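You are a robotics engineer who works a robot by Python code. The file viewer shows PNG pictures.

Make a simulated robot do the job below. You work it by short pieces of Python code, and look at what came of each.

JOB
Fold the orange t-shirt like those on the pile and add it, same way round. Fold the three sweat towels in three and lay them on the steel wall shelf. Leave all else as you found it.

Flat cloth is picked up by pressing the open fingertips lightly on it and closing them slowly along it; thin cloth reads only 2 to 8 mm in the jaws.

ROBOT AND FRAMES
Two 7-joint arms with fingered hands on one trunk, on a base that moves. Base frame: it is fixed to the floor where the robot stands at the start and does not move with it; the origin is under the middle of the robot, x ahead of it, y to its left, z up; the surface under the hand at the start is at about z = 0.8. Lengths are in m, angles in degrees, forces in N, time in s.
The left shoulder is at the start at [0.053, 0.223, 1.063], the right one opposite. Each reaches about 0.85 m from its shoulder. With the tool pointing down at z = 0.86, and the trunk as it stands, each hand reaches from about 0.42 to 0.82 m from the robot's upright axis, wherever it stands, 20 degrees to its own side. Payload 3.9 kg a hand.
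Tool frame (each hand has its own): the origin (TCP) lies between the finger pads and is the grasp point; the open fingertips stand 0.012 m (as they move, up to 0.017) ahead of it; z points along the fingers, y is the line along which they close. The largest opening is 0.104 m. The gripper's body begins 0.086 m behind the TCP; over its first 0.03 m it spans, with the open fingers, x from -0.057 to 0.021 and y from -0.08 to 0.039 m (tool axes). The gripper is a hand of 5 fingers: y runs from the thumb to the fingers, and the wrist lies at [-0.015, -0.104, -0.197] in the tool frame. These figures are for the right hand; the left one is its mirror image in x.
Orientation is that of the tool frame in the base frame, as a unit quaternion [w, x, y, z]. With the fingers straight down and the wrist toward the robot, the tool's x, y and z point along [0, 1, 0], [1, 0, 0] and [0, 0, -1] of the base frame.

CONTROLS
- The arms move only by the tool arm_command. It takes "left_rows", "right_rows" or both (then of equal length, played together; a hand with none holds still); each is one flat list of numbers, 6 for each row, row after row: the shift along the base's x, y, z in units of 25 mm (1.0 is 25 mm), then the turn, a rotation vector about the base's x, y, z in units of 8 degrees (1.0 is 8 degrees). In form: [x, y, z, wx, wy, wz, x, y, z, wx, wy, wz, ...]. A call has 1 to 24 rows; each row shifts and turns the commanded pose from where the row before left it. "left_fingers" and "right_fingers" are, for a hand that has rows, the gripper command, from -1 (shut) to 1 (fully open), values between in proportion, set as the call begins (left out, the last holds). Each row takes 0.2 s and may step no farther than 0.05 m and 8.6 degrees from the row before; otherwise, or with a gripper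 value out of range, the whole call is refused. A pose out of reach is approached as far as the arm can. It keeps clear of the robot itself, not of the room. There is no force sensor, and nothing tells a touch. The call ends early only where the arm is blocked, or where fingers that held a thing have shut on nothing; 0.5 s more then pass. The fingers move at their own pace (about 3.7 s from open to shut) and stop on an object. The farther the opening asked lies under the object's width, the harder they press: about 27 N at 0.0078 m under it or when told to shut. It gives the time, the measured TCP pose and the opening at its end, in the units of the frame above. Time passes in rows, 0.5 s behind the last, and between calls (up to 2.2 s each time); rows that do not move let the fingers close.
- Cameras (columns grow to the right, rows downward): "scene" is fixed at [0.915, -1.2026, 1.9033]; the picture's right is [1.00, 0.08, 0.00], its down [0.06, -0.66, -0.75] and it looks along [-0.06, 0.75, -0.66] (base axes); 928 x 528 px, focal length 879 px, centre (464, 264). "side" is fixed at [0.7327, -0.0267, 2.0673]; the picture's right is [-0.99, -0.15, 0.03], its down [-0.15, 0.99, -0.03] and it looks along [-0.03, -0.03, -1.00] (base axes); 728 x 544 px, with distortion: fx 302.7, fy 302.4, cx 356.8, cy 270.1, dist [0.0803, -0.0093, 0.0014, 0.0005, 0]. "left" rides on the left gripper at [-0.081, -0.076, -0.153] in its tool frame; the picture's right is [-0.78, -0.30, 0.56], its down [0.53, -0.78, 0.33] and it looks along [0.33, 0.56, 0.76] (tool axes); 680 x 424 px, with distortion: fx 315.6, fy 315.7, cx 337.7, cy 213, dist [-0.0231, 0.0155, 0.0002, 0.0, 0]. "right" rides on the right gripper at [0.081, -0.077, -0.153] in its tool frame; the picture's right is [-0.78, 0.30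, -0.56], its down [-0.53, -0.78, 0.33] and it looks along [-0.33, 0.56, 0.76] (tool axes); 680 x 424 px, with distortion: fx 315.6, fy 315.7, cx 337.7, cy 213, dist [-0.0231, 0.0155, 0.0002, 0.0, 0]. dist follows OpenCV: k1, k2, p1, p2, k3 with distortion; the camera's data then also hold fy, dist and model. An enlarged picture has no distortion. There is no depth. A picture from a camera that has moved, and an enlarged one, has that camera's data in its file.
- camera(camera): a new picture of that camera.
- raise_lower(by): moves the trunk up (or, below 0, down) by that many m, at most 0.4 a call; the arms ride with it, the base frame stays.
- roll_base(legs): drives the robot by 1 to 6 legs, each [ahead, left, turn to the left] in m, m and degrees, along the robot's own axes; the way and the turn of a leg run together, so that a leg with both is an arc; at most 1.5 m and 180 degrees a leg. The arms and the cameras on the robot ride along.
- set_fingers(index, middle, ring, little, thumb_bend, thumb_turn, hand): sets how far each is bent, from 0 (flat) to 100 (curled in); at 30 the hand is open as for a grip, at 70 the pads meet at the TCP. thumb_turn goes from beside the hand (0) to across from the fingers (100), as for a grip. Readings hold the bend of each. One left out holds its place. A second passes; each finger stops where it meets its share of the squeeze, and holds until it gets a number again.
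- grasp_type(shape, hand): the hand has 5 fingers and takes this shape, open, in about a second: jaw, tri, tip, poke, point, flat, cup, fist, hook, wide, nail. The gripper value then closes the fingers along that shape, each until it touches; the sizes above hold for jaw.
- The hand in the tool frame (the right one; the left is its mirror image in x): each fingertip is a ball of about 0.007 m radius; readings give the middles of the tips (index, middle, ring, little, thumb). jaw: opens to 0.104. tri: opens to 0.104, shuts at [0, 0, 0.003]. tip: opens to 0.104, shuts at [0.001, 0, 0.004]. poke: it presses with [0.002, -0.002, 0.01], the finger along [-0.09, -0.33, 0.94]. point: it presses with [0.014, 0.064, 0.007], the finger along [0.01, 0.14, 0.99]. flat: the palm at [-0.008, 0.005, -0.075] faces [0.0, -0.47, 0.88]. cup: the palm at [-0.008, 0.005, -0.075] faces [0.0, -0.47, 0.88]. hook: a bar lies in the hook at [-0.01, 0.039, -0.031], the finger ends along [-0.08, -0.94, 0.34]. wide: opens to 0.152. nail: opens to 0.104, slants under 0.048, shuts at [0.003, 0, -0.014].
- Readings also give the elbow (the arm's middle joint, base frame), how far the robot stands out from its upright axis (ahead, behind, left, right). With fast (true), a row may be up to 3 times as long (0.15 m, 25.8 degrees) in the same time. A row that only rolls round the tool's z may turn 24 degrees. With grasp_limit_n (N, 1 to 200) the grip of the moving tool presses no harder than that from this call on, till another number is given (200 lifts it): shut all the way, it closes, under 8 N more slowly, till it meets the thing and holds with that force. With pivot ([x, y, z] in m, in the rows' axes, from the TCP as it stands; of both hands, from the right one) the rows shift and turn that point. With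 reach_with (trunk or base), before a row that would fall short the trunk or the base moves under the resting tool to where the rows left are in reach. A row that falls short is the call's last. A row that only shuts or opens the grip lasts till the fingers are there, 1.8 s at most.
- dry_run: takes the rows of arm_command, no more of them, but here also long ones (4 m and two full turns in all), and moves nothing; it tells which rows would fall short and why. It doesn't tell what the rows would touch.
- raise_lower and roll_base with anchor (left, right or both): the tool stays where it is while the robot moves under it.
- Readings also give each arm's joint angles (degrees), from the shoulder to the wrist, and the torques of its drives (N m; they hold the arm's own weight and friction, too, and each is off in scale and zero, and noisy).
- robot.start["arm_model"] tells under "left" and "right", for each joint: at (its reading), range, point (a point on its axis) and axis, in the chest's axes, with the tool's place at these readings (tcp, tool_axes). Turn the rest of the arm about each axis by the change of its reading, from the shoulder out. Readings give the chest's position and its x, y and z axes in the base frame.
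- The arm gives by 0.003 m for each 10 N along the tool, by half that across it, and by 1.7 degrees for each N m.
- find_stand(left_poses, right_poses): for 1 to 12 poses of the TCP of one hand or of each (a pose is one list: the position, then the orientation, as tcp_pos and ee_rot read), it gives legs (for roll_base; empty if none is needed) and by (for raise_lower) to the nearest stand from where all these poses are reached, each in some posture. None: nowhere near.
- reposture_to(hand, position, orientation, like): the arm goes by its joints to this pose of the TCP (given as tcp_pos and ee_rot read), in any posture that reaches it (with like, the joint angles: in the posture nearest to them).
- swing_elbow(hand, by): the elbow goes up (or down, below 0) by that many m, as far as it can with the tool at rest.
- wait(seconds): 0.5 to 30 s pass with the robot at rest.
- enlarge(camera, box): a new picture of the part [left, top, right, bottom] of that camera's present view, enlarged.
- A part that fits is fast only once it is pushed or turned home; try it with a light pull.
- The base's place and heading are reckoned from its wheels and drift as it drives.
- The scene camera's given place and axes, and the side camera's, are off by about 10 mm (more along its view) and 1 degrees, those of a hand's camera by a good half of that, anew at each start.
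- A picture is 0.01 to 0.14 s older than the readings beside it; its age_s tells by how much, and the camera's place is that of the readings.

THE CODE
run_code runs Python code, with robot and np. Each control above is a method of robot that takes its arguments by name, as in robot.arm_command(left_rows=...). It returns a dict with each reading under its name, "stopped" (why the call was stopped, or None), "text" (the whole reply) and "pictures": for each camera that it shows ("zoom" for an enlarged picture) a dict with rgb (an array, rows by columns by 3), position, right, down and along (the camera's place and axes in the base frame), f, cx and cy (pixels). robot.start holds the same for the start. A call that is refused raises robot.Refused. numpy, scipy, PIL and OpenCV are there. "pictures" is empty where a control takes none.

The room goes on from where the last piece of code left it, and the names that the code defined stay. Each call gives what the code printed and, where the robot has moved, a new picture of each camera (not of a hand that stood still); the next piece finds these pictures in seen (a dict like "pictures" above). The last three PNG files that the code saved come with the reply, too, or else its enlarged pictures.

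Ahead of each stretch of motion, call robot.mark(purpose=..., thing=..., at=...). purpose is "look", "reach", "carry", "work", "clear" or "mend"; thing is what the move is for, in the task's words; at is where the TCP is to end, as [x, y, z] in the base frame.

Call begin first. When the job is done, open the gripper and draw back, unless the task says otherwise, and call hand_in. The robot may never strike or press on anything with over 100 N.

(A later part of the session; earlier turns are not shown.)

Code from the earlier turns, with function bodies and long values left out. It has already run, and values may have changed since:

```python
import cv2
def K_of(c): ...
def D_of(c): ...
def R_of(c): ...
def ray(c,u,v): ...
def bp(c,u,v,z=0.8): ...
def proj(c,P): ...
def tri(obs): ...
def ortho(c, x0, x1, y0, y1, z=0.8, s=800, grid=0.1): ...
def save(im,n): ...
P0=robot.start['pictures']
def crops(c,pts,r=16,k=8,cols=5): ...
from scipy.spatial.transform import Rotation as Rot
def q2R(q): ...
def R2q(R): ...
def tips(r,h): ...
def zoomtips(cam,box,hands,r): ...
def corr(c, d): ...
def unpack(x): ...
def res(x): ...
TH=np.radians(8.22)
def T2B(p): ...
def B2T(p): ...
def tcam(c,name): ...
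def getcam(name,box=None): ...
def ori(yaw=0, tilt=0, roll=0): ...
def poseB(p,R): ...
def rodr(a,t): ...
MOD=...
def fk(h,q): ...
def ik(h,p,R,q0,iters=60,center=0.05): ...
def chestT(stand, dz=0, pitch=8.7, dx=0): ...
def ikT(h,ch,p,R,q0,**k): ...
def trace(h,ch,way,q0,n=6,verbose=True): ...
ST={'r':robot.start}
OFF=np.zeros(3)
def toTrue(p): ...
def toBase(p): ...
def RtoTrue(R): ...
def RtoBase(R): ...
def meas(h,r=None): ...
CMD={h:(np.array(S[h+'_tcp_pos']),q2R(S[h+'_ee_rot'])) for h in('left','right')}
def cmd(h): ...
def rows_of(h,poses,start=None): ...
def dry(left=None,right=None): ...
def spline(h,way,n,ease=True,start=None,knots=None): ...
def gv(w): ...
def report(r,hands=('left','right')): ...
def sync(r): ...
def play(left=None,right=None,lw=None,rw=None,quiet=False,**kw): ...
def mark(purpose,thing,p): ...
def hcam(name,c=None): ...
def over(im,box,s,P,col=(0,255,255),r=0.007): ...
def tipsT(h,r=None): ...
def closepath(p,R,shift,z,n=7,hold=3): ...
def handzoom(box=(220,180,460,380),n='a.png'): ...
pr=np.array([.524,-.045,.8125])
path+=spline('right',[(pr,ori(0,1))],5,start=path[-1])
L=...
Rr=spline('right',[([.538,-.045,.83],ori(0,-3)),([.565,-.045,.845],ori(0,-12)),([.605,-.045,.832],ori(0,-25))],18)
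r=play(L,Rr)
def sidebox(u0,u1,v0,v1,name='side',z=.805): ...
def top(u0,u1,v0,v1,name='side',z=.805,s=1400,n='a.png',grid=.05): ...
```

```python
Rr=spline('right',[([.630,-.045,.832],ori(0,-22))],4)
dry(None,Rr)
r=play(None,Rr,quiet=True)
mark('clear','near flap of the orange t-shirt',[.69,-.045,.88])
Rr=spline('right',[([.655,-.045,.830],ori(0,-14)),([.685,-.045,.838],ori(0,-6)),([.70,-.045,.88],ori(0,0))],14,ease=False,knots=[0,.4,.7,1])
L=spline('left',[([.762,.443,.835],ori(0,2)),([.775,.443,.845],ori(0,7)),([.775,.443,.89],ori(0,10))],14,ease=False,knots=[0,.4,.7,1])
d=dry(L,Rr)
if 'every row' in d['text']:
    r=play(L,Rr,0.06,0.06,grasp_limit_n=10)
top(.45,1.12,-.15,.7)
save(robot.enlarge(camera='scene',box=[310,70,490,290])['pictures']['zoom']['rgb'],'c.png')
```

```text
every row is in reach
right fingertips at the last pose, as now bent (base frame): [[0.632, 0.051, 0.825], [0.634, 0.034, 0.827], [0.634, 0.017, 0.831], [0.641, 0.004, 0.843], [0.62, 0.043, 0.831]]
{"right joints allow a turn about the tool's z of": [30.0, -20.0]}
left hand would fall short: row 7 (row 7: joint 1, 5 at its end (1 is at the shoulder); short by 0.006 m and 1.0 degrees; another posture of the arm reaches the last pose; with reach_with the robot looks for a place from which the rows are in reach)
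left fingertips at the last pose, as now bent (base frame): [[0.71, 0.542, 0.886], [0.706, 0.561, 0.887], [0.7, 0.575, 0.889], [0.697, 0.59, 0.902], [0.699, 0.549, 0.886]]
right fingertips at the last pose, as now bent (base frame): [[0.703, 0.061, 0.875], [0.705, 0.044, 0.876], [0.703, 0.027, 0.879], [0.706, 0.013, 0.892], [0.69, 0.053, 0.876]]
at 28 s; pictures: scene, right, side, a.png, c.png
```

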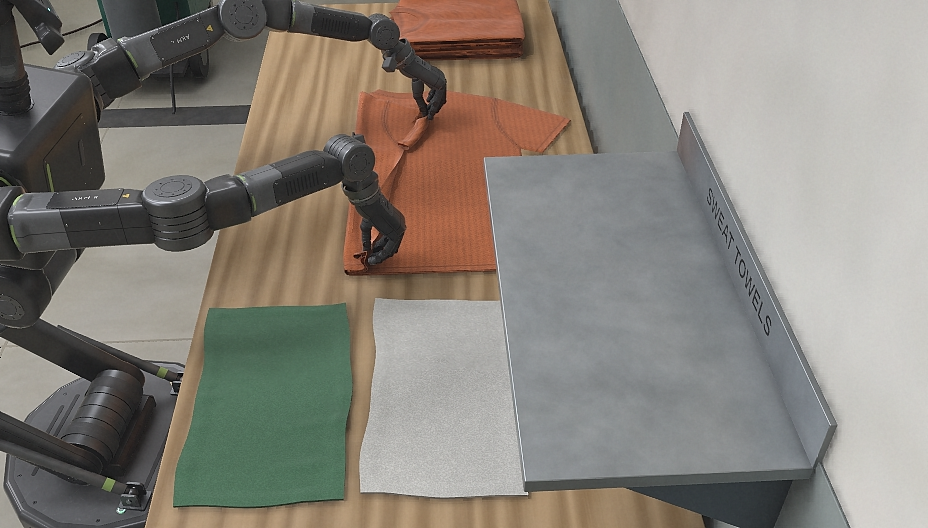

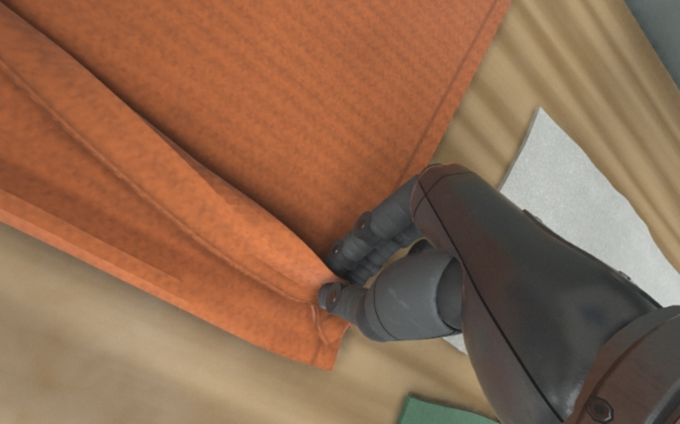

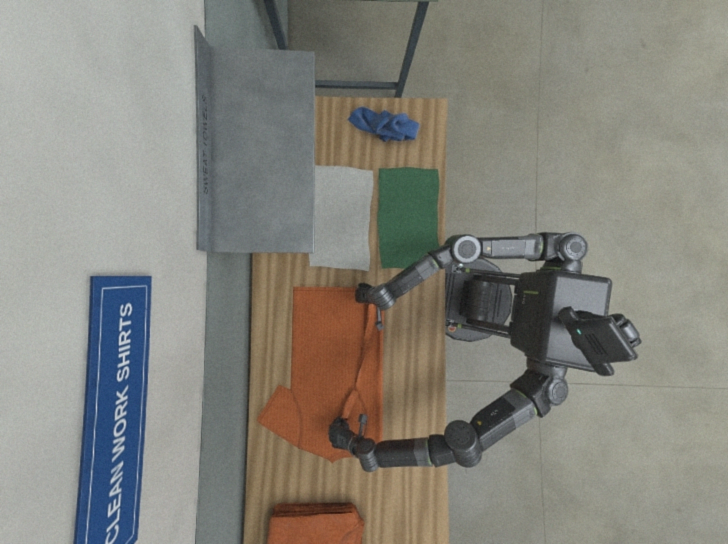

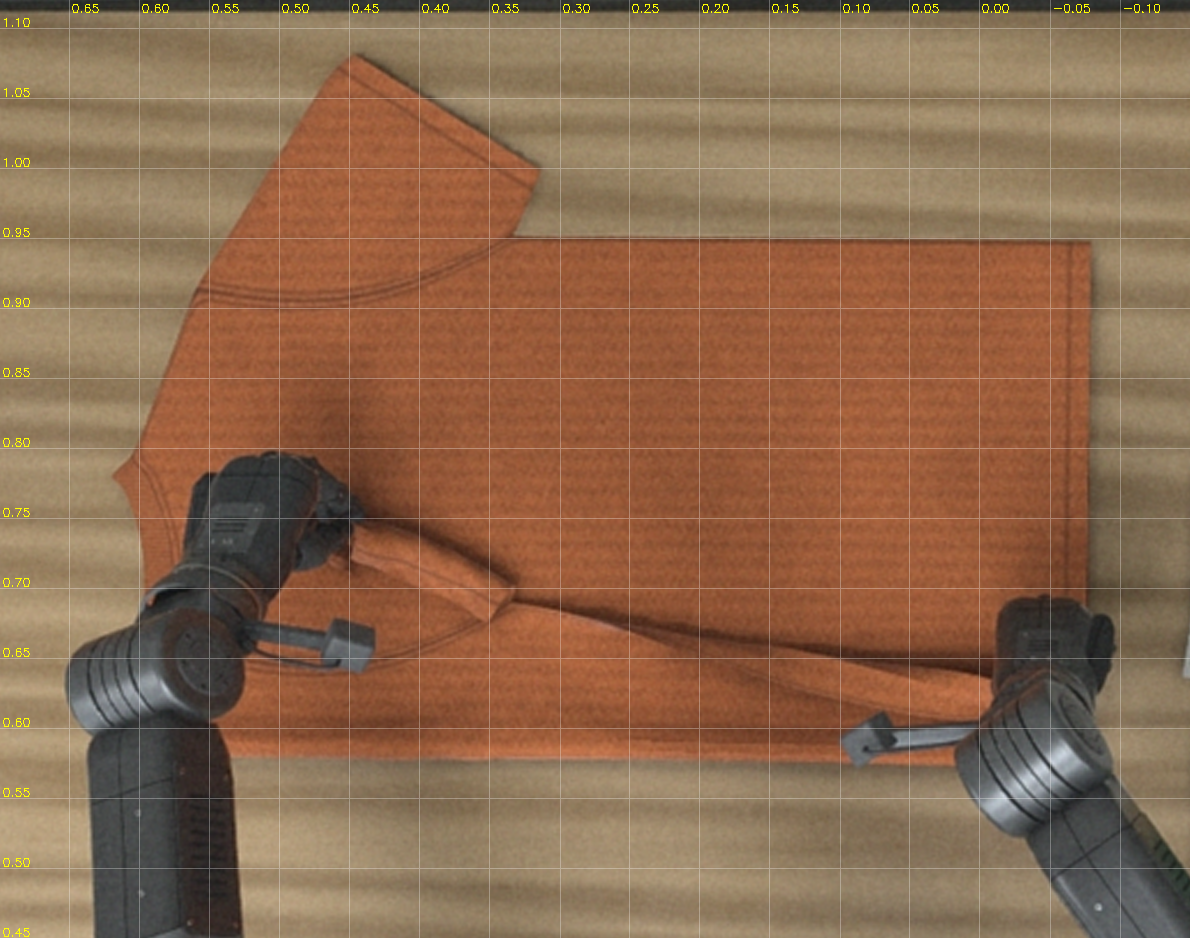

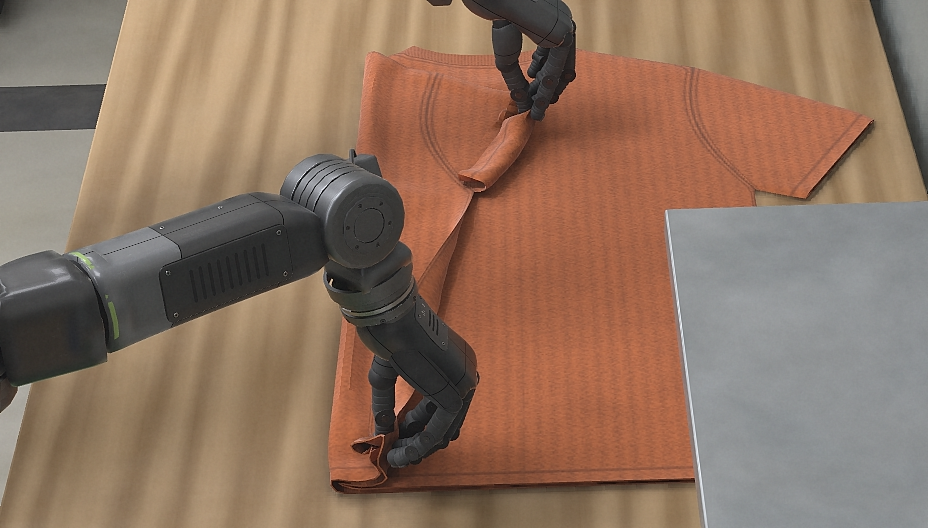

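```python
for L in [spline('left',[([.762,.443,.835],ori(0,-1)),([.772,.443,.845],ori(0,0)),([.77,.443,.885],ori(0,0))],14,ease=False,knots=[0,.4,.7,1]),
          spline('left',[([.758,.443,.835],ori(0,-2)),([.763,.443,.845],ori(0,-2)),([.76,.443,.885],ori(0,-2))],14,ease=False,knots=[0,.4,.7,1]),
          spline('left',[([.750,.443,.835],ori(0,-2)),([.75,.443,.845],ori(0,-2)),([.745,.443,.885],ori(0,-2))],14,ease=False,knots=[0,.4,.7,1])]:
    d=dry(L,Rr)
    if 'every row' in d['text']:
        r=play(L,Rr,0.06,0.06,grasp_limit_n=10);break
top(.45,1.12,-.15,.7)
save(robot.enlarge(camera='scene',box=[310,70,490,290])['pictures']['zoom']['rgb'],'c.png')
```

```text
left hand would fall short: row 2, 4, 6, 9 (row 2: joint 1, 5 at its end (1 is at the shoulder); short by 0.004 m and 0.0 degrees; another posture of the arm reaches the last pose; with reach_with the robot looks for a place from which the rows are in reach)
left fingertips at the last pose, as now bent (base frame): [[0.704, 0.541, 0.88], [0.701, 0.56, 0.881], [0.694, 0.574, 0.884], [0.694, 0.589, 0.897], [0.693, 0.548, 0.882]]
right fingertips at the last pose, as now bent (base frame): [[0.703, 0.061, 0.875], [0.705, 0.044, 0.876], [0.703, 0.027, 0.879], [0.706, 0.013, 0.892], [0.69, 0.053, 0.876]]
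left hand would fall short: row 3, 6 (row 3: joint 1, 5 at its end (1 is at the shoulder); short by 0.004 m and 0.0 degrees; another posture of the arm reaches the last pose; with reach_with the robot looks for a place from which the rows are in reach)
left fingertips at the last pose, as now bent (base frame): [[0.694, 0.54, 0.88], [0.69, 0.558, 0.881], [0.684, 0.573, 0.884], [0.685, 0.588, 0.897], [0.683, 0.546, 0.882]]
right fingertips at the last pose, as now bent (base frame): [[0.703, 0.061, 0.875], [0.705, 0.044, 0.876], [0.703, 0.027, 0.879], [0.706, 0.013, 0.892], [0.69, 0.053, 0.876]]
every row is in reach
left fingertips at the last pose, as now bent (base frame): [[0.679, 0.538, 0.88], [0.676, 0.556, 0.881], [0.67, 0.571, 0.884], [0.67, 0.586, 0.897], [0.668, 0.544, 0.882]]
right fingertips at the last pose, as now bent (base frame): [[0.703, 0.061, 0.875], [0.705, 0.044, 0.876], [0.703, 0.027, 0.879], [0.706, 0.013, 0.892], [0.69, 0.053, 0.876]]
{"left joints allow a turn about the tool's z of": [10.0, -50.0], "right joints allow a turn about the tool's z of": [30.0, -20.0]}
t 31.7 stopped None base [-0.0003, -0.0011, -0.3] chest [0.0169, 0.0024, 1.0687]
l tcp [0.7458 0.4417 0.8859] dev mm [ 0.8 -1.3  0.9] ang [ 0.1 -0.1  0.1] w 0.0601 tipz [0.8798 0.8808 0.8837 0.8969 0.8838] elb [0.35 0.39 1.14] 
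   q [-59.9, 138.6, 27.8, 37.2, 147.0, -43.3, -15.0] tq [15.91, 3.65, 4.03, -6.27, 0.08, 0.7, 0.1]
r tcp [ 0.6998 -0.0454  0.8799] dev mm [-0.2 -0.4 -0.1] ang [-0.2  0.   0.2] w 0.058 tipz [0.8762 0.8756 0.8797 0.8922 0.8772] elb [ 0.35 -0.24  1.09] 
   q [103.4, -2.4, -97.3, 46.4, -107.8, 60.5, -132.5] tq [21.21, 1.9, 5.76, -1.92, -0.49, -0.5, -0.32]
at 32 s; pictures: scene, right, left, side, a.png, c.png
```

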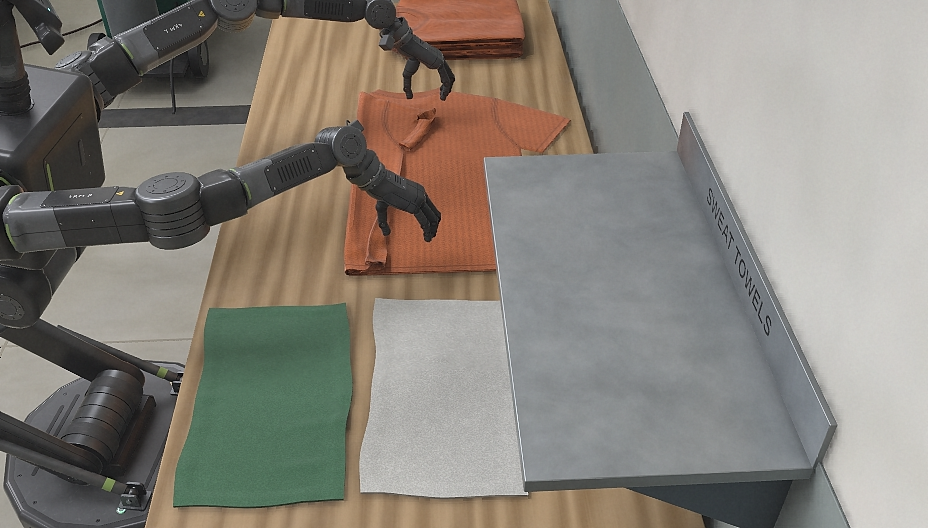

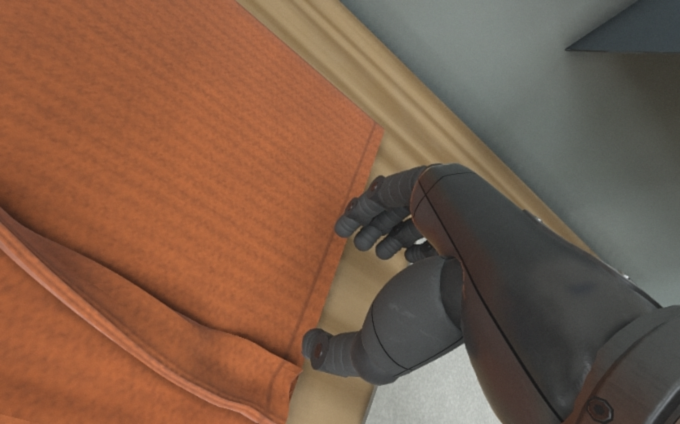

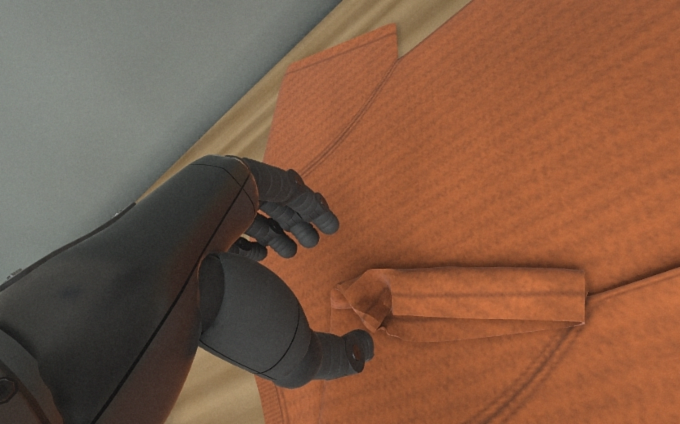

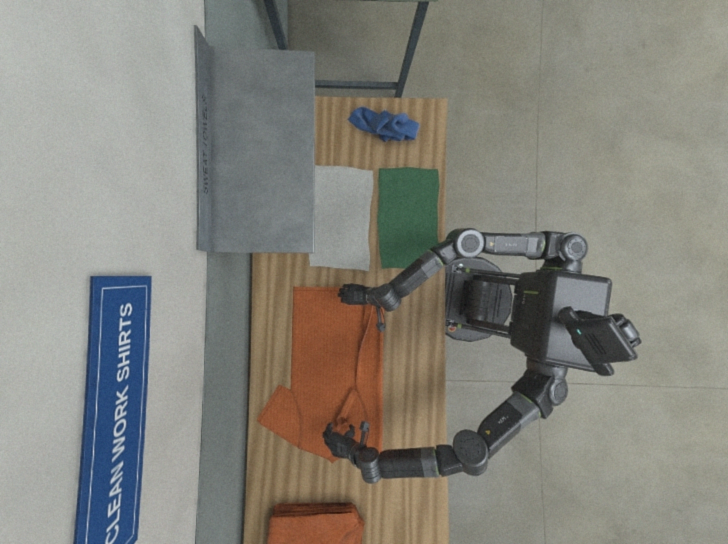

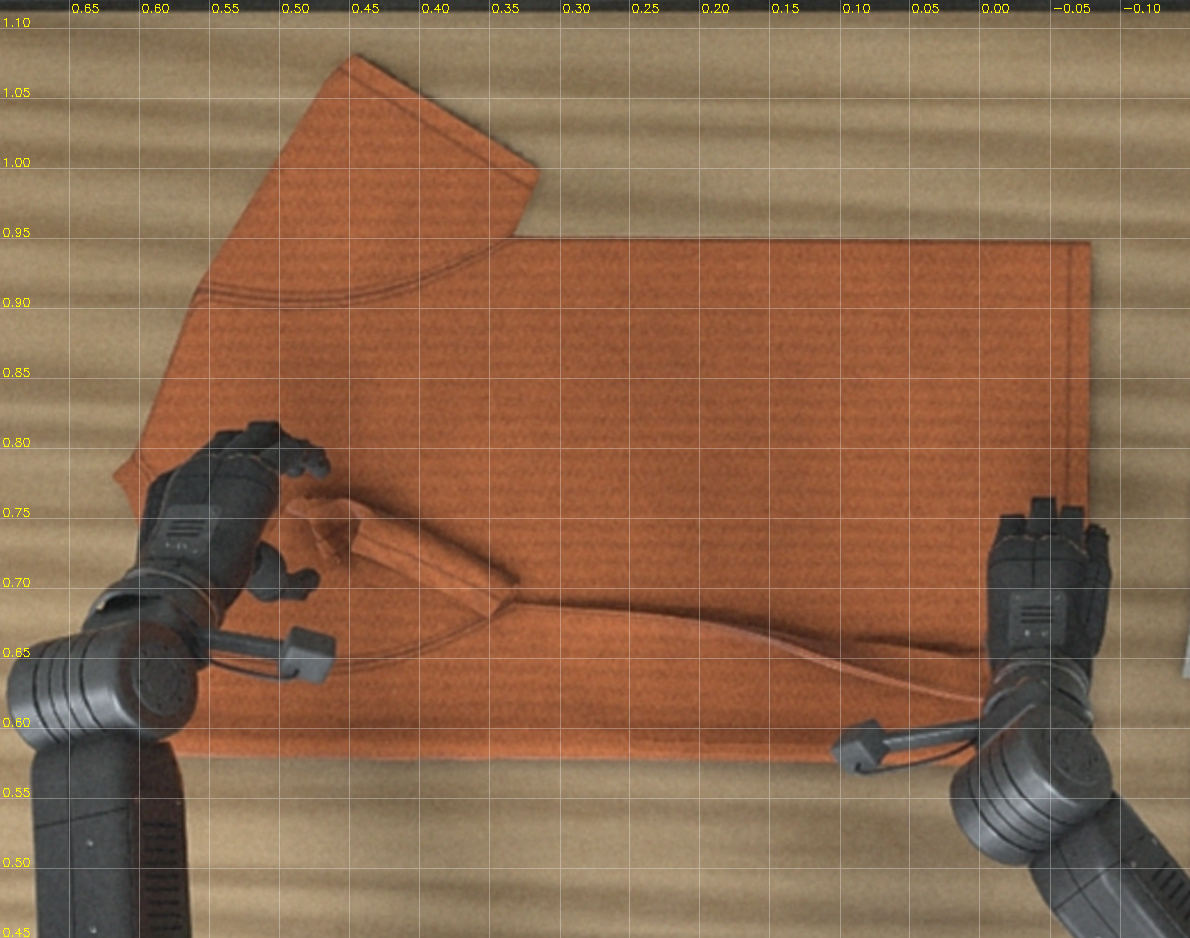

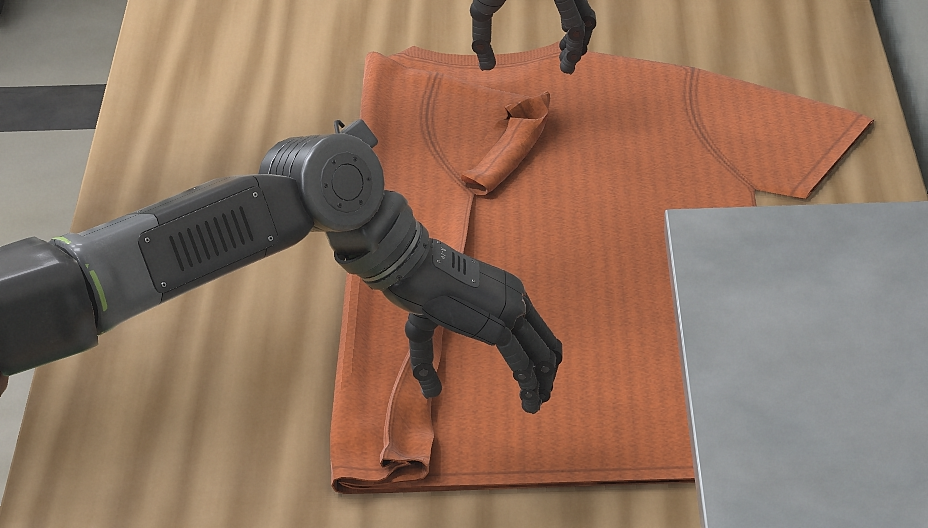

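```python
def section(c,o,e,a0,a1,z0=.79,z1=.86,s=6000,grid=.01):
    # vertical plane through o along e
    o=np.array(o,float);e=np.array(e,float);W=int((a1-a0)*s);H=int((z1-z0)*s)
    aa,zz=np.meshgrid(a0+(np.arange(W)+.5)/s,z1-(np.arange(H)+.5)/s)
    P=np.stack([o[0]+e[0]*aa.ravel(),o[1]+e[1]*aa.ravel(),zz.ravel()],1);uv=proj(c,P).astype(np.float32)
    im=cv2.remap(np.ascontiguousarray(c['rgb']),uv[:,0].reshape(H,W),uv[:,1].reshape(H,W),cv2.INTER_CUBIC);ov=im.copy()
    for z in np.arange(np.ceil(z0/grid-1e-6)*grid,z1,grid):
        r=int((z1-z)*s);cv2.line(ov,(0,r),(W,r),(255,255,255),1);[cv2.putText(i,'%.2f'%z,(2,r-2),0,.4,(255,255,0),1) for i in(im,ov)]
    for a in np.arange(np.ceil(a0/grid-1e-6)*grid,a1,grid):
        q=int((a-a0)*s);cv2.line(ov,(q,0),(q,H),(255,255,255),1);[cv2.putText(i,'%.2f'%a,(q+2,12),0,.4,(255,255,0),1) for i in(im,ov)]
    return cv2.addWeighted(im,.75,ov,.25,0)
c=getcam('scene',[300,215,455,300]);c2=getcam('scene',[350,85,505,173])
save(np.vstack([section(c,[0,-.077],[1,0],.55,.75),section(c2,[0,.335],[1,0],.62,.82)]),'a.png')
save(robot.enlarge(camera='left',box=[300,220,620,400])['pictures']['zoom']['rgb'],'b.png')
save(c2['rgb'],'c.png')
```

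```text
at 32 s; pictures: a.png, b.png, c.png
```

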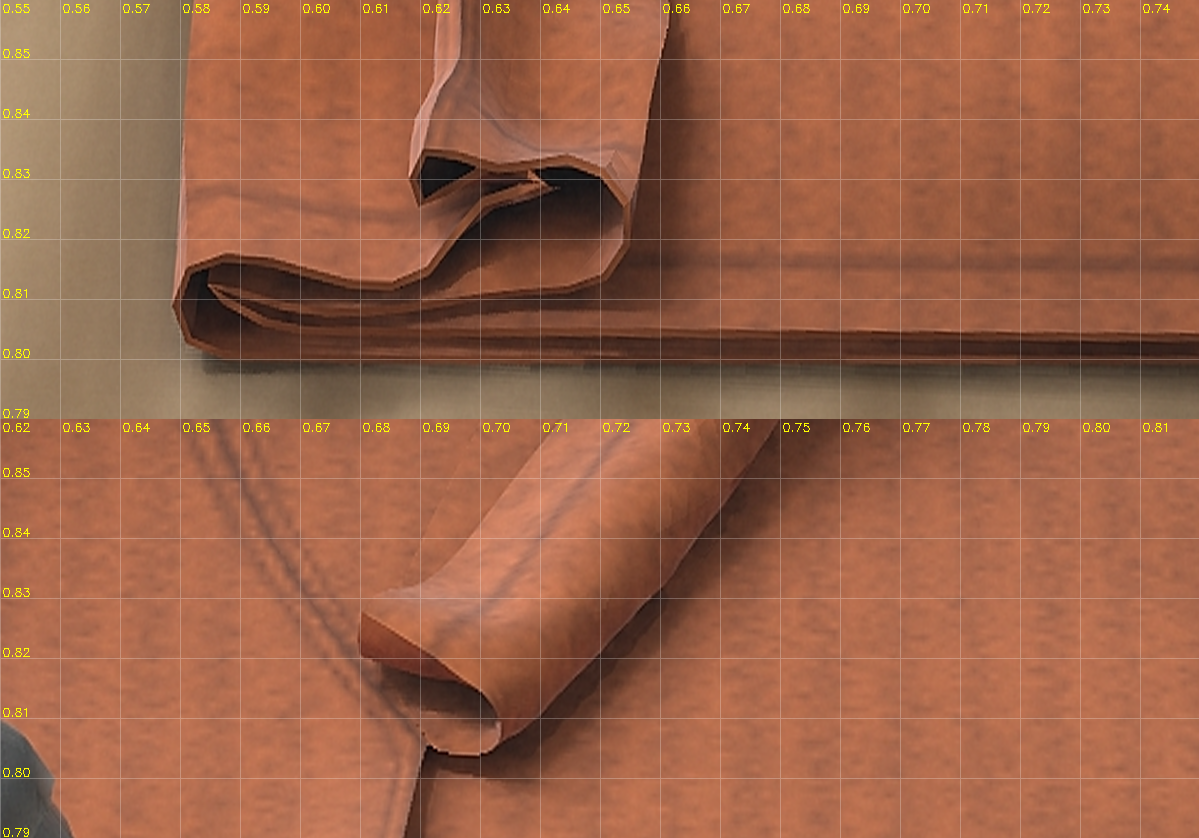

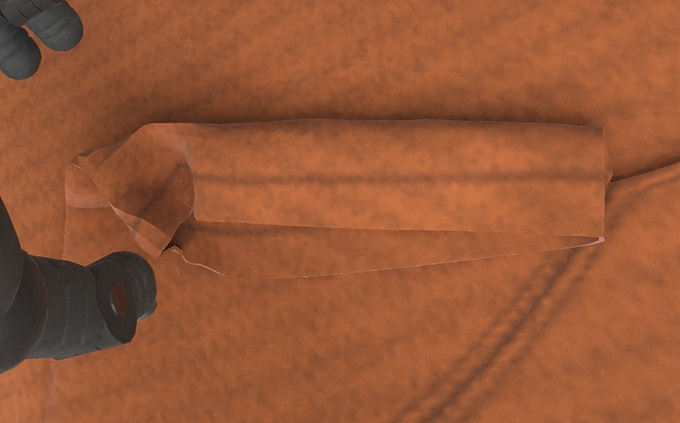

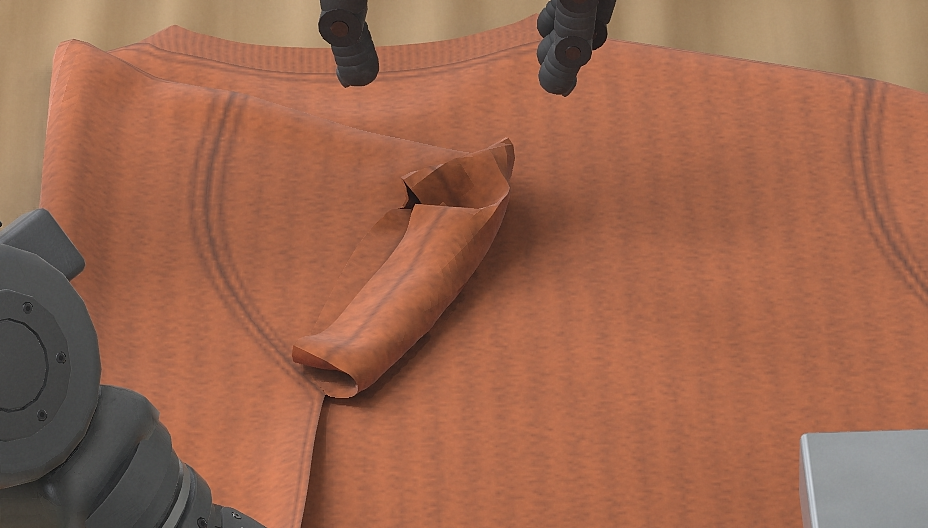

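```python
def at_tip(h,i,p,R,tip=None):
    t=np.array(tip if tip is not None else ST['r'][h+'_fingertips'][i]);return (np.array(p,float)-R.apply(t),R)
R20=ori(0,18)
way=[at_tip('right',4,[.612,-.048,.862],ori(0,12)),at_tip('right',4,[.603,-.048,.835],R20),at_tip('right',4,[.609,-.048,.8205],R20)]
path=spline('right',way,8)
path+=spline('right',[at_tip('right',4,[.715,-.048,.8195],R20),at_tip('right',4,[.735,-.048,.835],R20),at_tip('right',4,[.745,-.048,.885],ori(0,15))],14,start=path[-1])
mark('work','smooth the near flap of the orange t-shirt',path[-1][0])
d=dry(None,path)
if 'every row' in d['text']: r=play(None,path)
c=getcam('scene',[300,215,455,300])
save(section(c,[0,-.077],[1,0],.55,.75),'b.png')
top(.45,1.12,-.15,.7)
```

```text
every row is in reach
right fingertips at the last pose, as now bent (base frame): [[0.816, 0.074, 0.903], [0.818, 0.058, 0.903], [0.821, 0.041, 0.906], [0.821, 0.026, 0.919], [0.745, 0.058, 0.885]]
{"right joints allow a turn about the tool's z of": [10.0, -10.0]}
t 37.3 stopped None base [-0.0003, -0.0011, -0.3] chest [0.0171, 0.0025, 1.0687]
r tcp [ 0.7809 -0.0494  0.898 ] dev mm [-0.2 -1.5  0.5] ang [ 0.1 -0.2  0.1] w 0.058 tipz [0.904  0.9036 0.9077 0.9203 0.8854] elb [ 0.35 -0.19  1.06] 
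   q [98.9, -12.0, -91.1, 23.2, -119.3, 44.8, -140.0] tq [21.66, 1.14, 3.32, -1.01, -0.5, -0.68, -0.29]
at 37 s; pictures: scene, right, side, b.png, a.png
```

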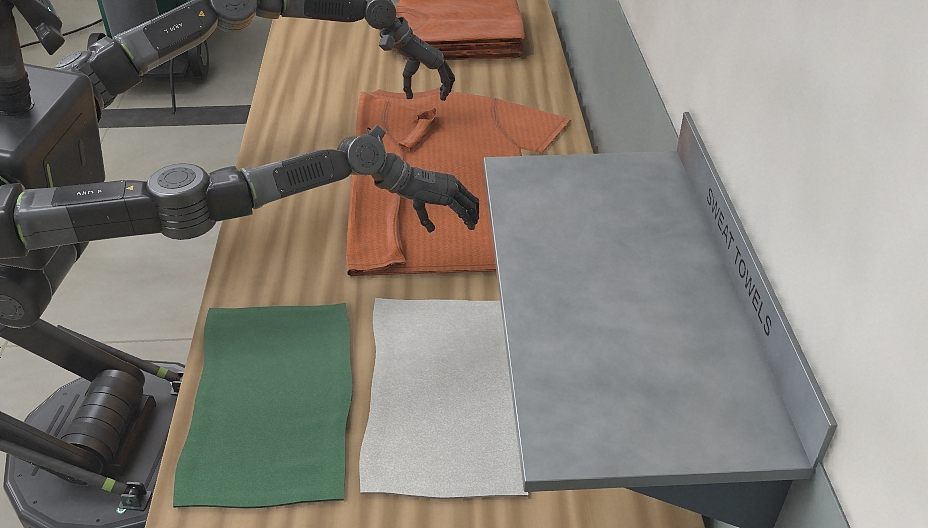

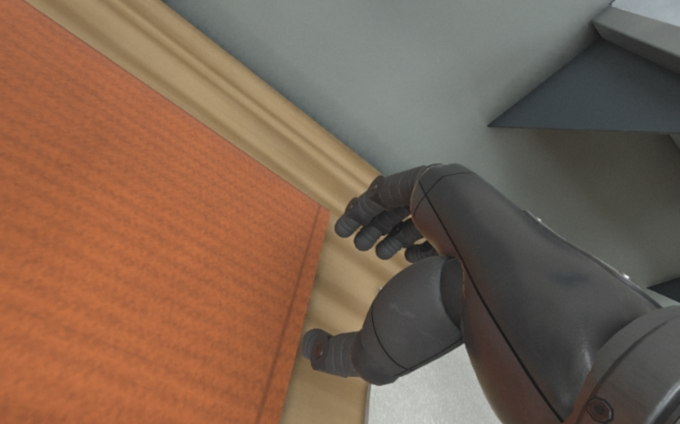

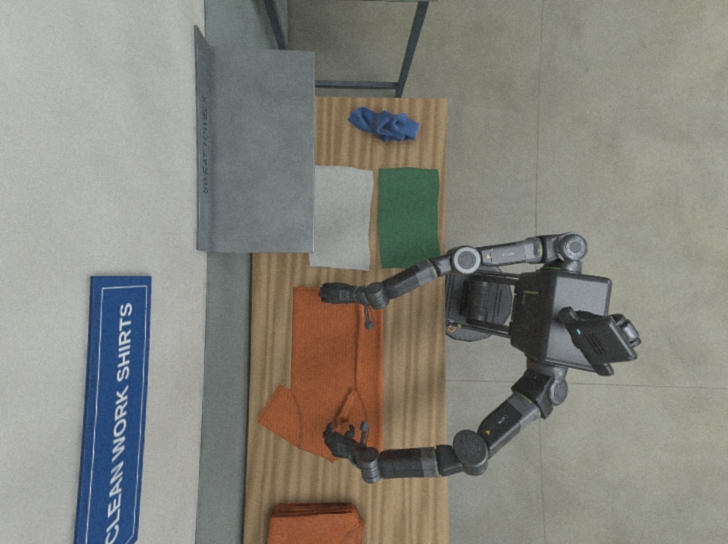

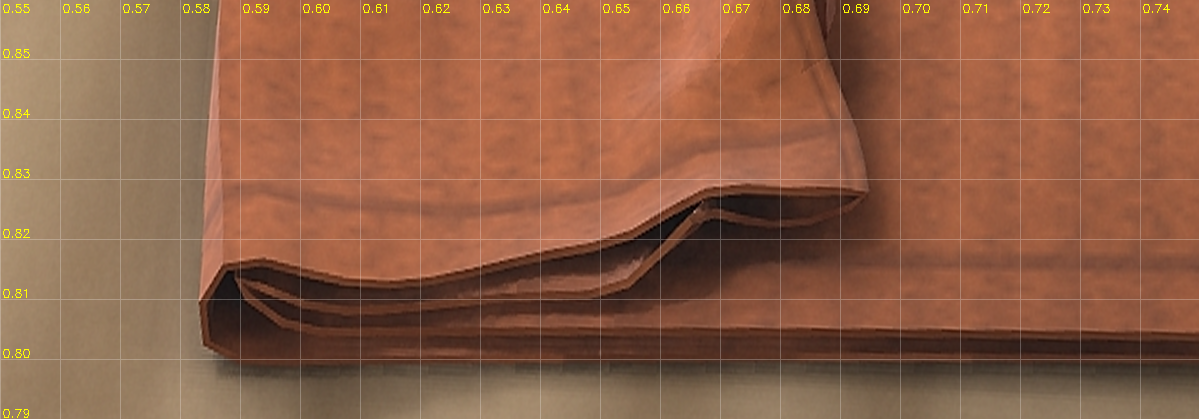

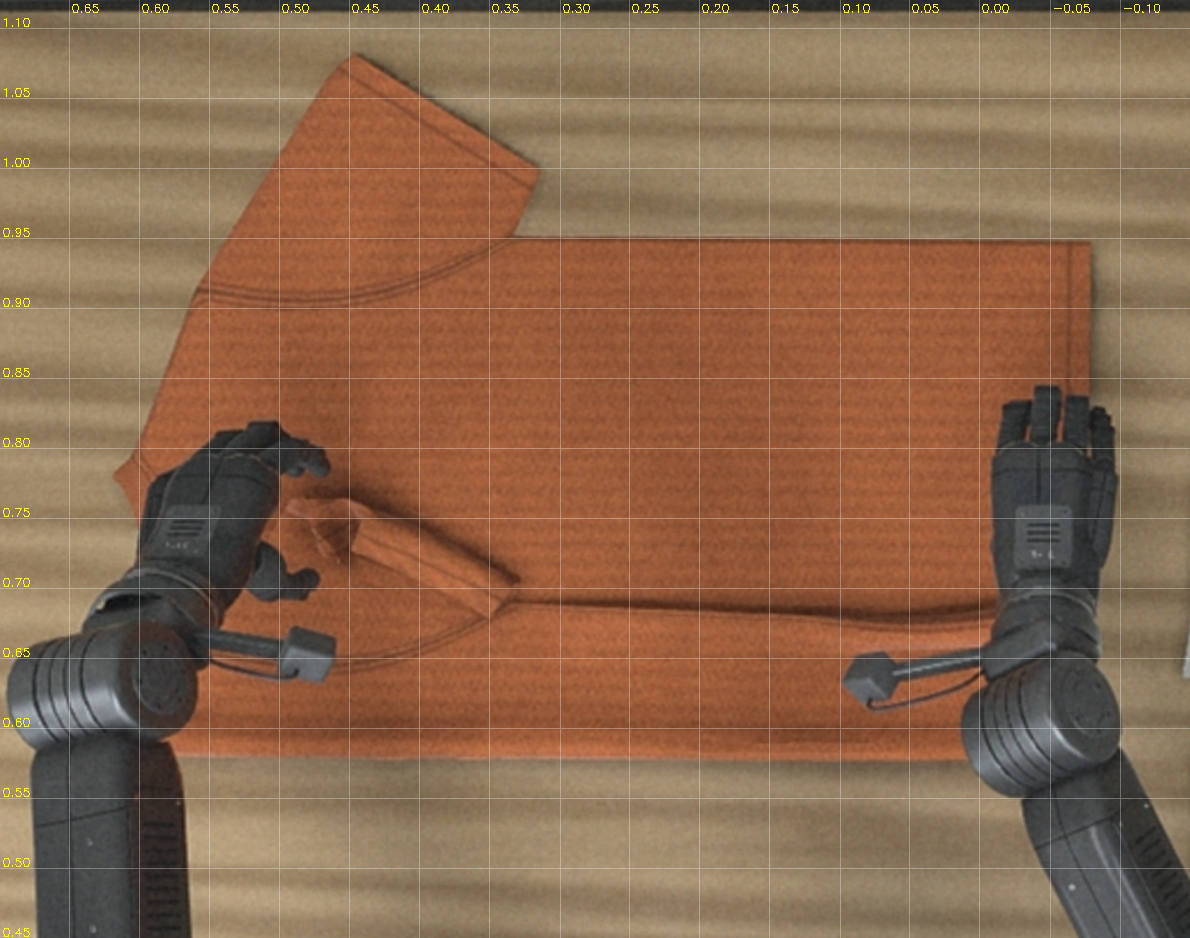

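```python
def chest_now(r=None):
    r=r or ST['r'];return toTrue(r['chest position']),RtoTrue(Rot.from_matrix(np.array(r['chest axes']).T)).as_matrix()
def qnow(h): return np.radians(ST['r'][h+' joint angles'.replace(' joint','_joint')])
def postures(h,ch,p,R,n=60,seed=0):
    rs=np.random.RandomState(seed);m=MOD[h];out=[]
    for i in range(n):
        q0=m['rng'][:,0]+(m['rng'][:,1]-m['rng'][:,0])*rs.rand(7)
        q,e,Ps=ikT(h,ch,p,R,q0,iters=80,center=0.0)
        if e<1e-3: out.append((np.degrees(q).round(0),Ps[3].round(2),np.degrees(np.minimum(q-m['rng'][:,0],m['rng'][:,1]-q).min()).round(0)))
    out.sort(key=lambda o:o[1][2]);return out
ch=chest_now()
for o in postures('left',ch,[.52,.27,.95],ori(-20,15),n=50): print(o)
sc=tcam(P0['scene'],'scene')
for uv in[(135,108),(250,106),(135,127),(245,125),(275,6),(550,0),(175,110)]: print(uv,bp(sc,*uv,z=0).round(2),bp(sc,*uv,z=.8).round(2))
```

```text
(array([  42.,   24.,   22.,  126.,   42., -113.,   -6.]), array([0.28, 0.33, 0.83]), np.float64(2.0))
(array([  37.,   38.,   16.,  126.,   51., -102.,    5.]), array([0.25, 0.4 , 0.85]), np.float64(13.0))
(array([  34.,   45.,   14.,  126., -125.,   96., -170.]), array([0.24, 0.43, 0.86]), np.float64(2.0))
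(array([ 35.,  42.,  15., 126.,  54., -99.,   8.]), array([0.24, 0.41, 0.86]), np.float64(16.0))
(array([ 35.,  41.,  15., 126.,  54., -99.,   8.]), array([0.24, 0.41, 0.86]), np.float64(16.0))
(array([  34.,   47.,   13.,  126., -123.,   94., -169.]), array([0.23, 0.44, 0.87]), np.float64(3.0))
(array([  34.,   47.,   13.,  126., -123.,   94., -169.]), array([0.23, 0.44, 0.87]), np.float64(3.0))
(array([ 33.,  50.,  12., 126.,  58., -91.,  13.]), array([0.22, 0.45, 0.88]), np.float64(18.0))
(array([  30.,   57.,    9.,  126., -119.,   84., -163.]), array([0.21, 0.48, 0.91]), np.float64(9.0))
(array([ 29.,  63.,   7., 126.,  64., -79.,  20.]), array([0.2 , 0.49, 0.93]), np.float64(18.0))
(array([ 126.,   89., -107.,  126., -109.,   52., -148.]), array([0.16, 0.53, 1.07]), np.float64(18.0))
(array([-40.,  91.,  59., 126.,  71., -51.,  32.]), array([0.16, 0.53, 1.07]), np.float64(18.0))
(array([  99.,   89.,  -80.,  126., -109.,   52., -148.]), array([0.16, 0.53, 1.07]), np.float64(18.0))
(array([-60.,  91.,  79., 126.,  71., -52.,  32.]), array([0.16, 0.53, 1.07]), np.float64(6.0))
(array([-11.,  91.,  30., 126.,  71., -51.,  33.]), array([0.16, 0.53, 1.07]), np.float64(18.0))
(array([ -63.,   91.,   82.,  126., -109.,   52., -148.]), array([0.16, 0.53, 1.07]), np.float64(3.0))
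(array([116.,  89., -97., 126.,  71., -52.,  32.]), array([0.16, 0.53, 1.07]), np.float64(18.0))
(array([ 158.,   89., -140.,  126., -109.,   51., -148.]), array([0.16, 0.53, 1.07]), np.float64(7.0))
(array([ -1.,  92.,  19., 126.,  71., -50.,  33.]), array([0.16, 0.53, 1.08]), np.float64(18.0))
(array([  7., 124.,  -9., 126.,  68., -17.,  54.]), array([0.15, 0.48, 1.24]), np.float64(18.0))
(array([139., -21., 120., 126., 116.,  79.,  61.]), array([0.32, 0.08, 1.26]), np.float64(2.0))
(array([  5., 133., -13., 126.,  49.,  -8.,  78.]), array([0.16, 0.45, 1.28]), np.float64(14.0))
(array([  3., 139., -15., 126.,   3.,  -5., 128.]), array([0.16, 0.42, 1.3 ]), np.float64(8.0))
(array([  2., 141., -16., 126., 161.,   6., -30.]), array([0.17, 0.41, 1.31]), np.float64(3.0))
(array([  2., 141., -16., 126., 162.,   6., -31.]), array([0.17, 0.42, 1.31]), np.float64(2.0))
(array([  1., 143., -17., 126., -38.,  -7., 170.]), array([0.17, 0.4 , 1.32]), np.float64(2.0))
(array([  1., 143., -17., 126., -37.,  -7., 170.]), array([0.17, 0.41, 1.32]), np.float64(2.0))
(array([  0., 145., -18., 126., 130.,   9.,   4.]), array([0.17, 0.39, 1.32]), np.float64(2.0))
(array([  0., 145., -18., 126., 129.,   9.,   4.]), array([0.17, 0.39, 1.32]), np.float64(2.0))
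(array([157.,  -7., 138., 126., 110.,  56.,  51.]), array([0.27, 0.16, 1.33]), np.float64(9.0))
(array([164.,   2., 145., 126., 108.,  45.,  46.]), array([0.24, 0.21, 1.35]), np.float64(2.0))
(array([164.,   2., 145., 126., 108.,  45.,  46.]), array([0.24, 0.21, 1.35]), np.float64(2.0))
(array([164.,   2., 145., 126., 108.,  45.,  46.]), array([0.24, 0.21, 1.35]), np.float64(2.0))
(135, 108) [-0.46  1.95  0.  ] [0.04 0.57 0.8 ]
(250, 106) [0.01 1.94 0.  ] [0.32 0.56 0.8 ]
(135, 127) [-0.43  1.8   0.  ] [0.06 0.48 0.8 ]
(245, 125) [0.01 1.79 0.  ] [0.32 0.47 0.8 ]
(275, 6) [0.01 2.92 0.  ] [0.32 1.13 0.8 ]
(550, 0) [1.4  2.92 0.  ] [1.12 1.12 0.8 ]
(175, 110) [-0.29  1.92  0.  ] [0.14 0.55 0.8 ]
at 37 s; pictures: none, as the robot has not moved
```

```python
def stand_now(r=None):
    r=r or ST['r'];x,y,h=r['robot x, y, heading'];p=toTrue([x,y,0]);return np.array([p[0],p[1],h-np.degrees(TH)+OFF[2]])
def before_ride(p,R,new,old=None):
    old=stand_now() if old is None else old
    d=Rot.from_euler('z',old[2]-new[2],degrees=True)
    return d.apply(np.array(p,float)-[new[0],new[1],0])+[old[0],old[1],0],d*R
S2=np.array([.205,.16,-15.])
ch2=chestT(S2,dx=.002)
pb,Rb=before_ride([.74,.425,.93],ori(-22,15),S2);print(stand_now(),pb)
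ch=chest_now()
q,e,Ps=ikT('left',ch,pb,Rb,np.radians([100,75,-85,120,72,-55,32]),center=0);print(np.degrees(q).round(0),e,Ps[3])
qL=q
trace('left',ch2,[([.74,.425,.93],ori(-22,15)),([.73,.425,.835],ori(-22,18)),([.85,.38,.835],ori(-22,18)),([1.02,.435,.85],ori(-5)),([1.02,.435,.813],ori(-5)),([.83,.435,.93],ori(0,10)),([.66,.435,.84],ori(0,20)),([.58,.435,.83],ori(0,0))],qL)
trace('right',ch2,[([.905,-.048,.85],ori(0)),([.905,-.048,.813],ori(0)),([.80,-.048,.83],ori(0,20)),([.68,-.048,.82],ori(0,0))],qnow('right'))
trace('left',ch,[(pb+[.03,.03,.01],Rb)],qnow('left'),n=20)
```

```text
[-4.54189779e-04 -1.04580670e-03 -8.52000000e+00] [0.50122092 0.32263936 0.93      ]
[100.  99. -84. 127.  71. -47.  29.] 5.210012745888679e-07 [0.10481023 0.54055078 1.06465436]
l [0.74  0.425 0.93 ] err 0.000/0.000 [ 97.  99. -82. 127.  71. -47.  29.] elb [0.37 0.69 1.07]
l [0.73  0.425 0.835] err 0.000/0.000 [ 88. 100. -96. 128.  41. -28.  49.] elb [0.36 0.69 1.07]
l [0.85  0.38  0.835] err 0.000/0.000 [ 87.  78. -90. 107.  49. -32.  45.] elb [0.48 0.65 1.05]
l [1.02  0.435 0.85 ] err 0.000/0.000 [ 95.  42. -85.  38.  82. -53.   7.] elb [0.62 0.49 1.05]
l [1.02  0.435 0.813] err 0.000/0.000 [ 90.  41. -82.  36.  80. -50.   6.] elb [0.62 0.49 1.03]
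l [0.83  0.435 0.93 ] err 0.000/0.000 [ 97.  80. -81. 111.  57. -65.  52.] elb [0.47 0.65 1.07]
l [0.66  0.435 0.84 ] err 0.028/0.028 [ 67. 105. -84. 142.  11. -48.  91.] elb [0.35 0.69 1.1 ]
l [0.58  0.435 0.83 ] err 0.048/0.048 [  4. 136. -39. 142.  16. -22. 122.] elb [0.41 0.58 1.29]
r [ 0.905 -0.048  0.85 ] err 0.000/0.000 [  98.    5.  -92.   44. -106.   54. -151.] elb [ 0.52 -0.16  1.06]
r [ 0.905 -0.048  0.813] err 0.000/0.000 [  95.    5.  -96.   42. -106.   50. -150.] elb [ 0.52 -0.16  1.04]
r [ 0.8   -0.048  0.83 ] err 0.000/0.000 [  97.   31. -102.   99. -152.   53.  -99.] elb [ 0.44 -0.29  1.05]
r [ 0.68  -0.048  0.82 ] err 0.000/0.000 [ 102.   37. -103.  114. -128.   65. -107.] elb [ 0.42 -0.32  1.07]
l [0.531 0.353 0.94 ] err 0.000/0.000 [ 28. 110. -25. 117.  85. -27.  24.] elb [0.12 0.52 1.17]
at 37 s; pictures: none, as the robot has not moved
```

```python
WR={'left':np.array([.015,-.1045,-.1972]),'right':np.array([-.015,-.1045,-.1972])}
def wd(h,ch,p,R):
    c,Rc=ch;return np.linalg.norm(np.array(p)+R.apply(WR[h])-(c+Rc@MOD[h]['P'][1]))
for e in(2,18,25,35,130,138,144):
    q=MOD['left']['at'].copy();q[3]=np.radians(e);Ps=fk('left',q)[2];print(e,np.linalg.norm(Ps[5]-Ps[1]).round(3),end='; ')
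def search(poses,us,vs,hs,lo=.24,hi=.622,top=8,**k):
    out=[]
    for u in us:
        for v in vs:
            for hd in hs:
                ch=chestT((u,v,hd),**k);d=np.array([wd(h,ch,p,R) for h,p,R in poses])
                out.append((min((d.min()-lo)*.5,hi-d.max()),u,v,hd,d.min(),d.max()))
    out.sort(reverse=True)
    for o in out[:top]: print(np.round(o,3))
print()
poses=[('left',[1.02,.435,.813],ori(-5)),('left',[.64,.435,.835],ori(0,0)),('left',[.54,.435,.835],ori(0,-20)),('left',[.73,.425,.835],ori(-22,18)),
('right',[.905,-.048,.813],ori(0)),('right',[.76,-.048,.83],ori(0,0)),('right',[.66,-.048,.83],ori(0,-20))]
search(poses,[.17,.19,.205],np.arange(0,.4,.02),np.arange(-25,5,2.5),top=14,dx=.002)
```

```text
2 0.631; 18 0.628; 25 0.624; 35 0.613; 130 0.303; 138 0.264; 144 0.234; 
[  0.      0.205   0.08  -17.5     0.253   0.622]
[ -0.      0.205   0.1   -17.5     0.239   0.616]
[-1.00e-03  2.05e-01  1.00e-01 -1.50e+01  2.43e-01  6.23e-01]
[-3.00e-03  2.05e-01  1.00e-01 -2.00e+01  2.37e-01  6.25e-01]
[-3.00e-03  2.05e-01  3.60e-01 -1.25e+01  2.33e-01  6.23e-01]
[-4.00e-03  2.05e-01  1.20e-01 -1.25e+01  2.36e-01  6.26e-01]
[-4.00e-03  2.05e-01  1.20e-01 -1.50e+01  2.31e-01  6.18e-01]
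[-5.00e-03  2.05e-01  8.00e-02 -2.00e+01  2.50e-01  6.27e-01]
[-6.00e-03  1.90e-01  1.40e-01 -1.75e+01  2.29e-01  6.27e-01]
[-6.00e-03  2.05e-01  6.00e-02 -1.75e+01  2.67e-01  6.28e-01]
[-6.00e-03  2.05e-01  3.40e-01 -1.00e+01  2.34e-01  6.28e-01]
[-6.00e-03  1.90e-01  1.20e-01 -1.75e+01  2.39e-01  6.28e-01]
[-6.00e-03  2.05e-01  1.20e-01 -1.75e+01  2.27e-01  6.13e-01]
[-6.00e-03  2.05e-01  8.00e-02 -1.50e+01  2.56e-01  6.28e-01]
at 37 s; pictures: none, as the robot has not moved
```

```python
S2=np.array([.205,.10,-16.])
pb,Rb=before_ride([.745,.425,.93],ori(-22,15),S2);print(pb)
ch=chest_now()
q,e,Ps=ikT('left',ch,pb,Rb,np.radians([100,90,-85,120,72,-55,32]),center=0);print(np.degrees(q).round(0),e,Ps[3])
mark('mend','left arm posture for the far side of the orange t-shirt',pb)
path=spline('left',[(pb+[.03,.01,.015],Rb)],9)
d=dry(path)
if 'every row' in d['text']:
    r=play(path)
    try:
        r=robot.reposture_to(hand='left',position=[float(x) for x in toBase(pb)],orientation=R2q(RtoBase(Rb)),like=[float(x) for x in np.degrees(q)])
        ST['r']=r;CMD['left']=(toBase(pb),RtoBase(Rb));report(r)
    except robot.Refused as ex: print('refused',ex)
```

```text
[0.49264207 0.39148582 0.93      ]
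[100. 106. -85. 120.  84. -44.  11.] 7.415656726067067e-08 [0.06348512 0.54022268 1.06308639]
every row is in reach
left fingertips at the last pose, as now bent (base frame): [[0.496, 0.461, 0.951], [0.498, 0.478, 0.951], [0.499, 0.495, 0.954], [0.499, 0.509, 0.967], [0.425, 0.475, 0.933]]
{"left joints allow a turn about the tool's z of": [180.0, -20.0]}
t 40.2 stopped None base [-0.0003, -0.0011, -0.3] chest [0.0156, 0.0028, 1.0682]
l tcp [0.5229 0.401  0.9453] dev mm [ 0.3 -0.5  0.3] ang [ 0.1 -0.2  0.1] w 0.0601 tipz [0.9504 0.9512 0.9539 0.9674 0.932 ] elb [0.1  0.5  1.22] 
   q [24.8, 120.7, -32.1, 113.5, 113.9, -15.4, -0.9] tq [4.11, 10.79, 9.43, -3.6, 0.0, 0.9, 0.05]
t 43.0 stopped None base [-0.0003, -0.0011, -0.3] chest [0.0146, 0.003, 1.0698]
l tcp [0.4922 0.3914 0.9298] dev mm [-0.4 -0.  -0.2] ang [-0.4  0.2  0. ] w 0.0601 tipz [0.9348 0.9355 0.938  0.9513 0.9166] elb [0.06 0.54 1.07] 
   q [95.9, 105.5, -81.7, 119.9, 84.2, -43.3, 12.0] tq [2.38, 0.63, 10.89, -0.16, -0.13, 0.99, 0.11]
r tcp [ 0.7801 -0.0488  0.8977] dev mm [-1.  -0.9  0.2] ang [ 0.1 -0.2  0.1] w 0.058 tipz [0.9037 0.9033 0.9074 0.92   0.8851] elb [ 0.34 -0.18  1.06] 
   q [98.5, -13.0, -90.7, 21.1, -118.7, 44.2, -141.5] tq [21.54, 0.63, 3.29, -0.48, -0.44, -0.91, -0.27]
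at 43 s; pictures: scene, left, side
```

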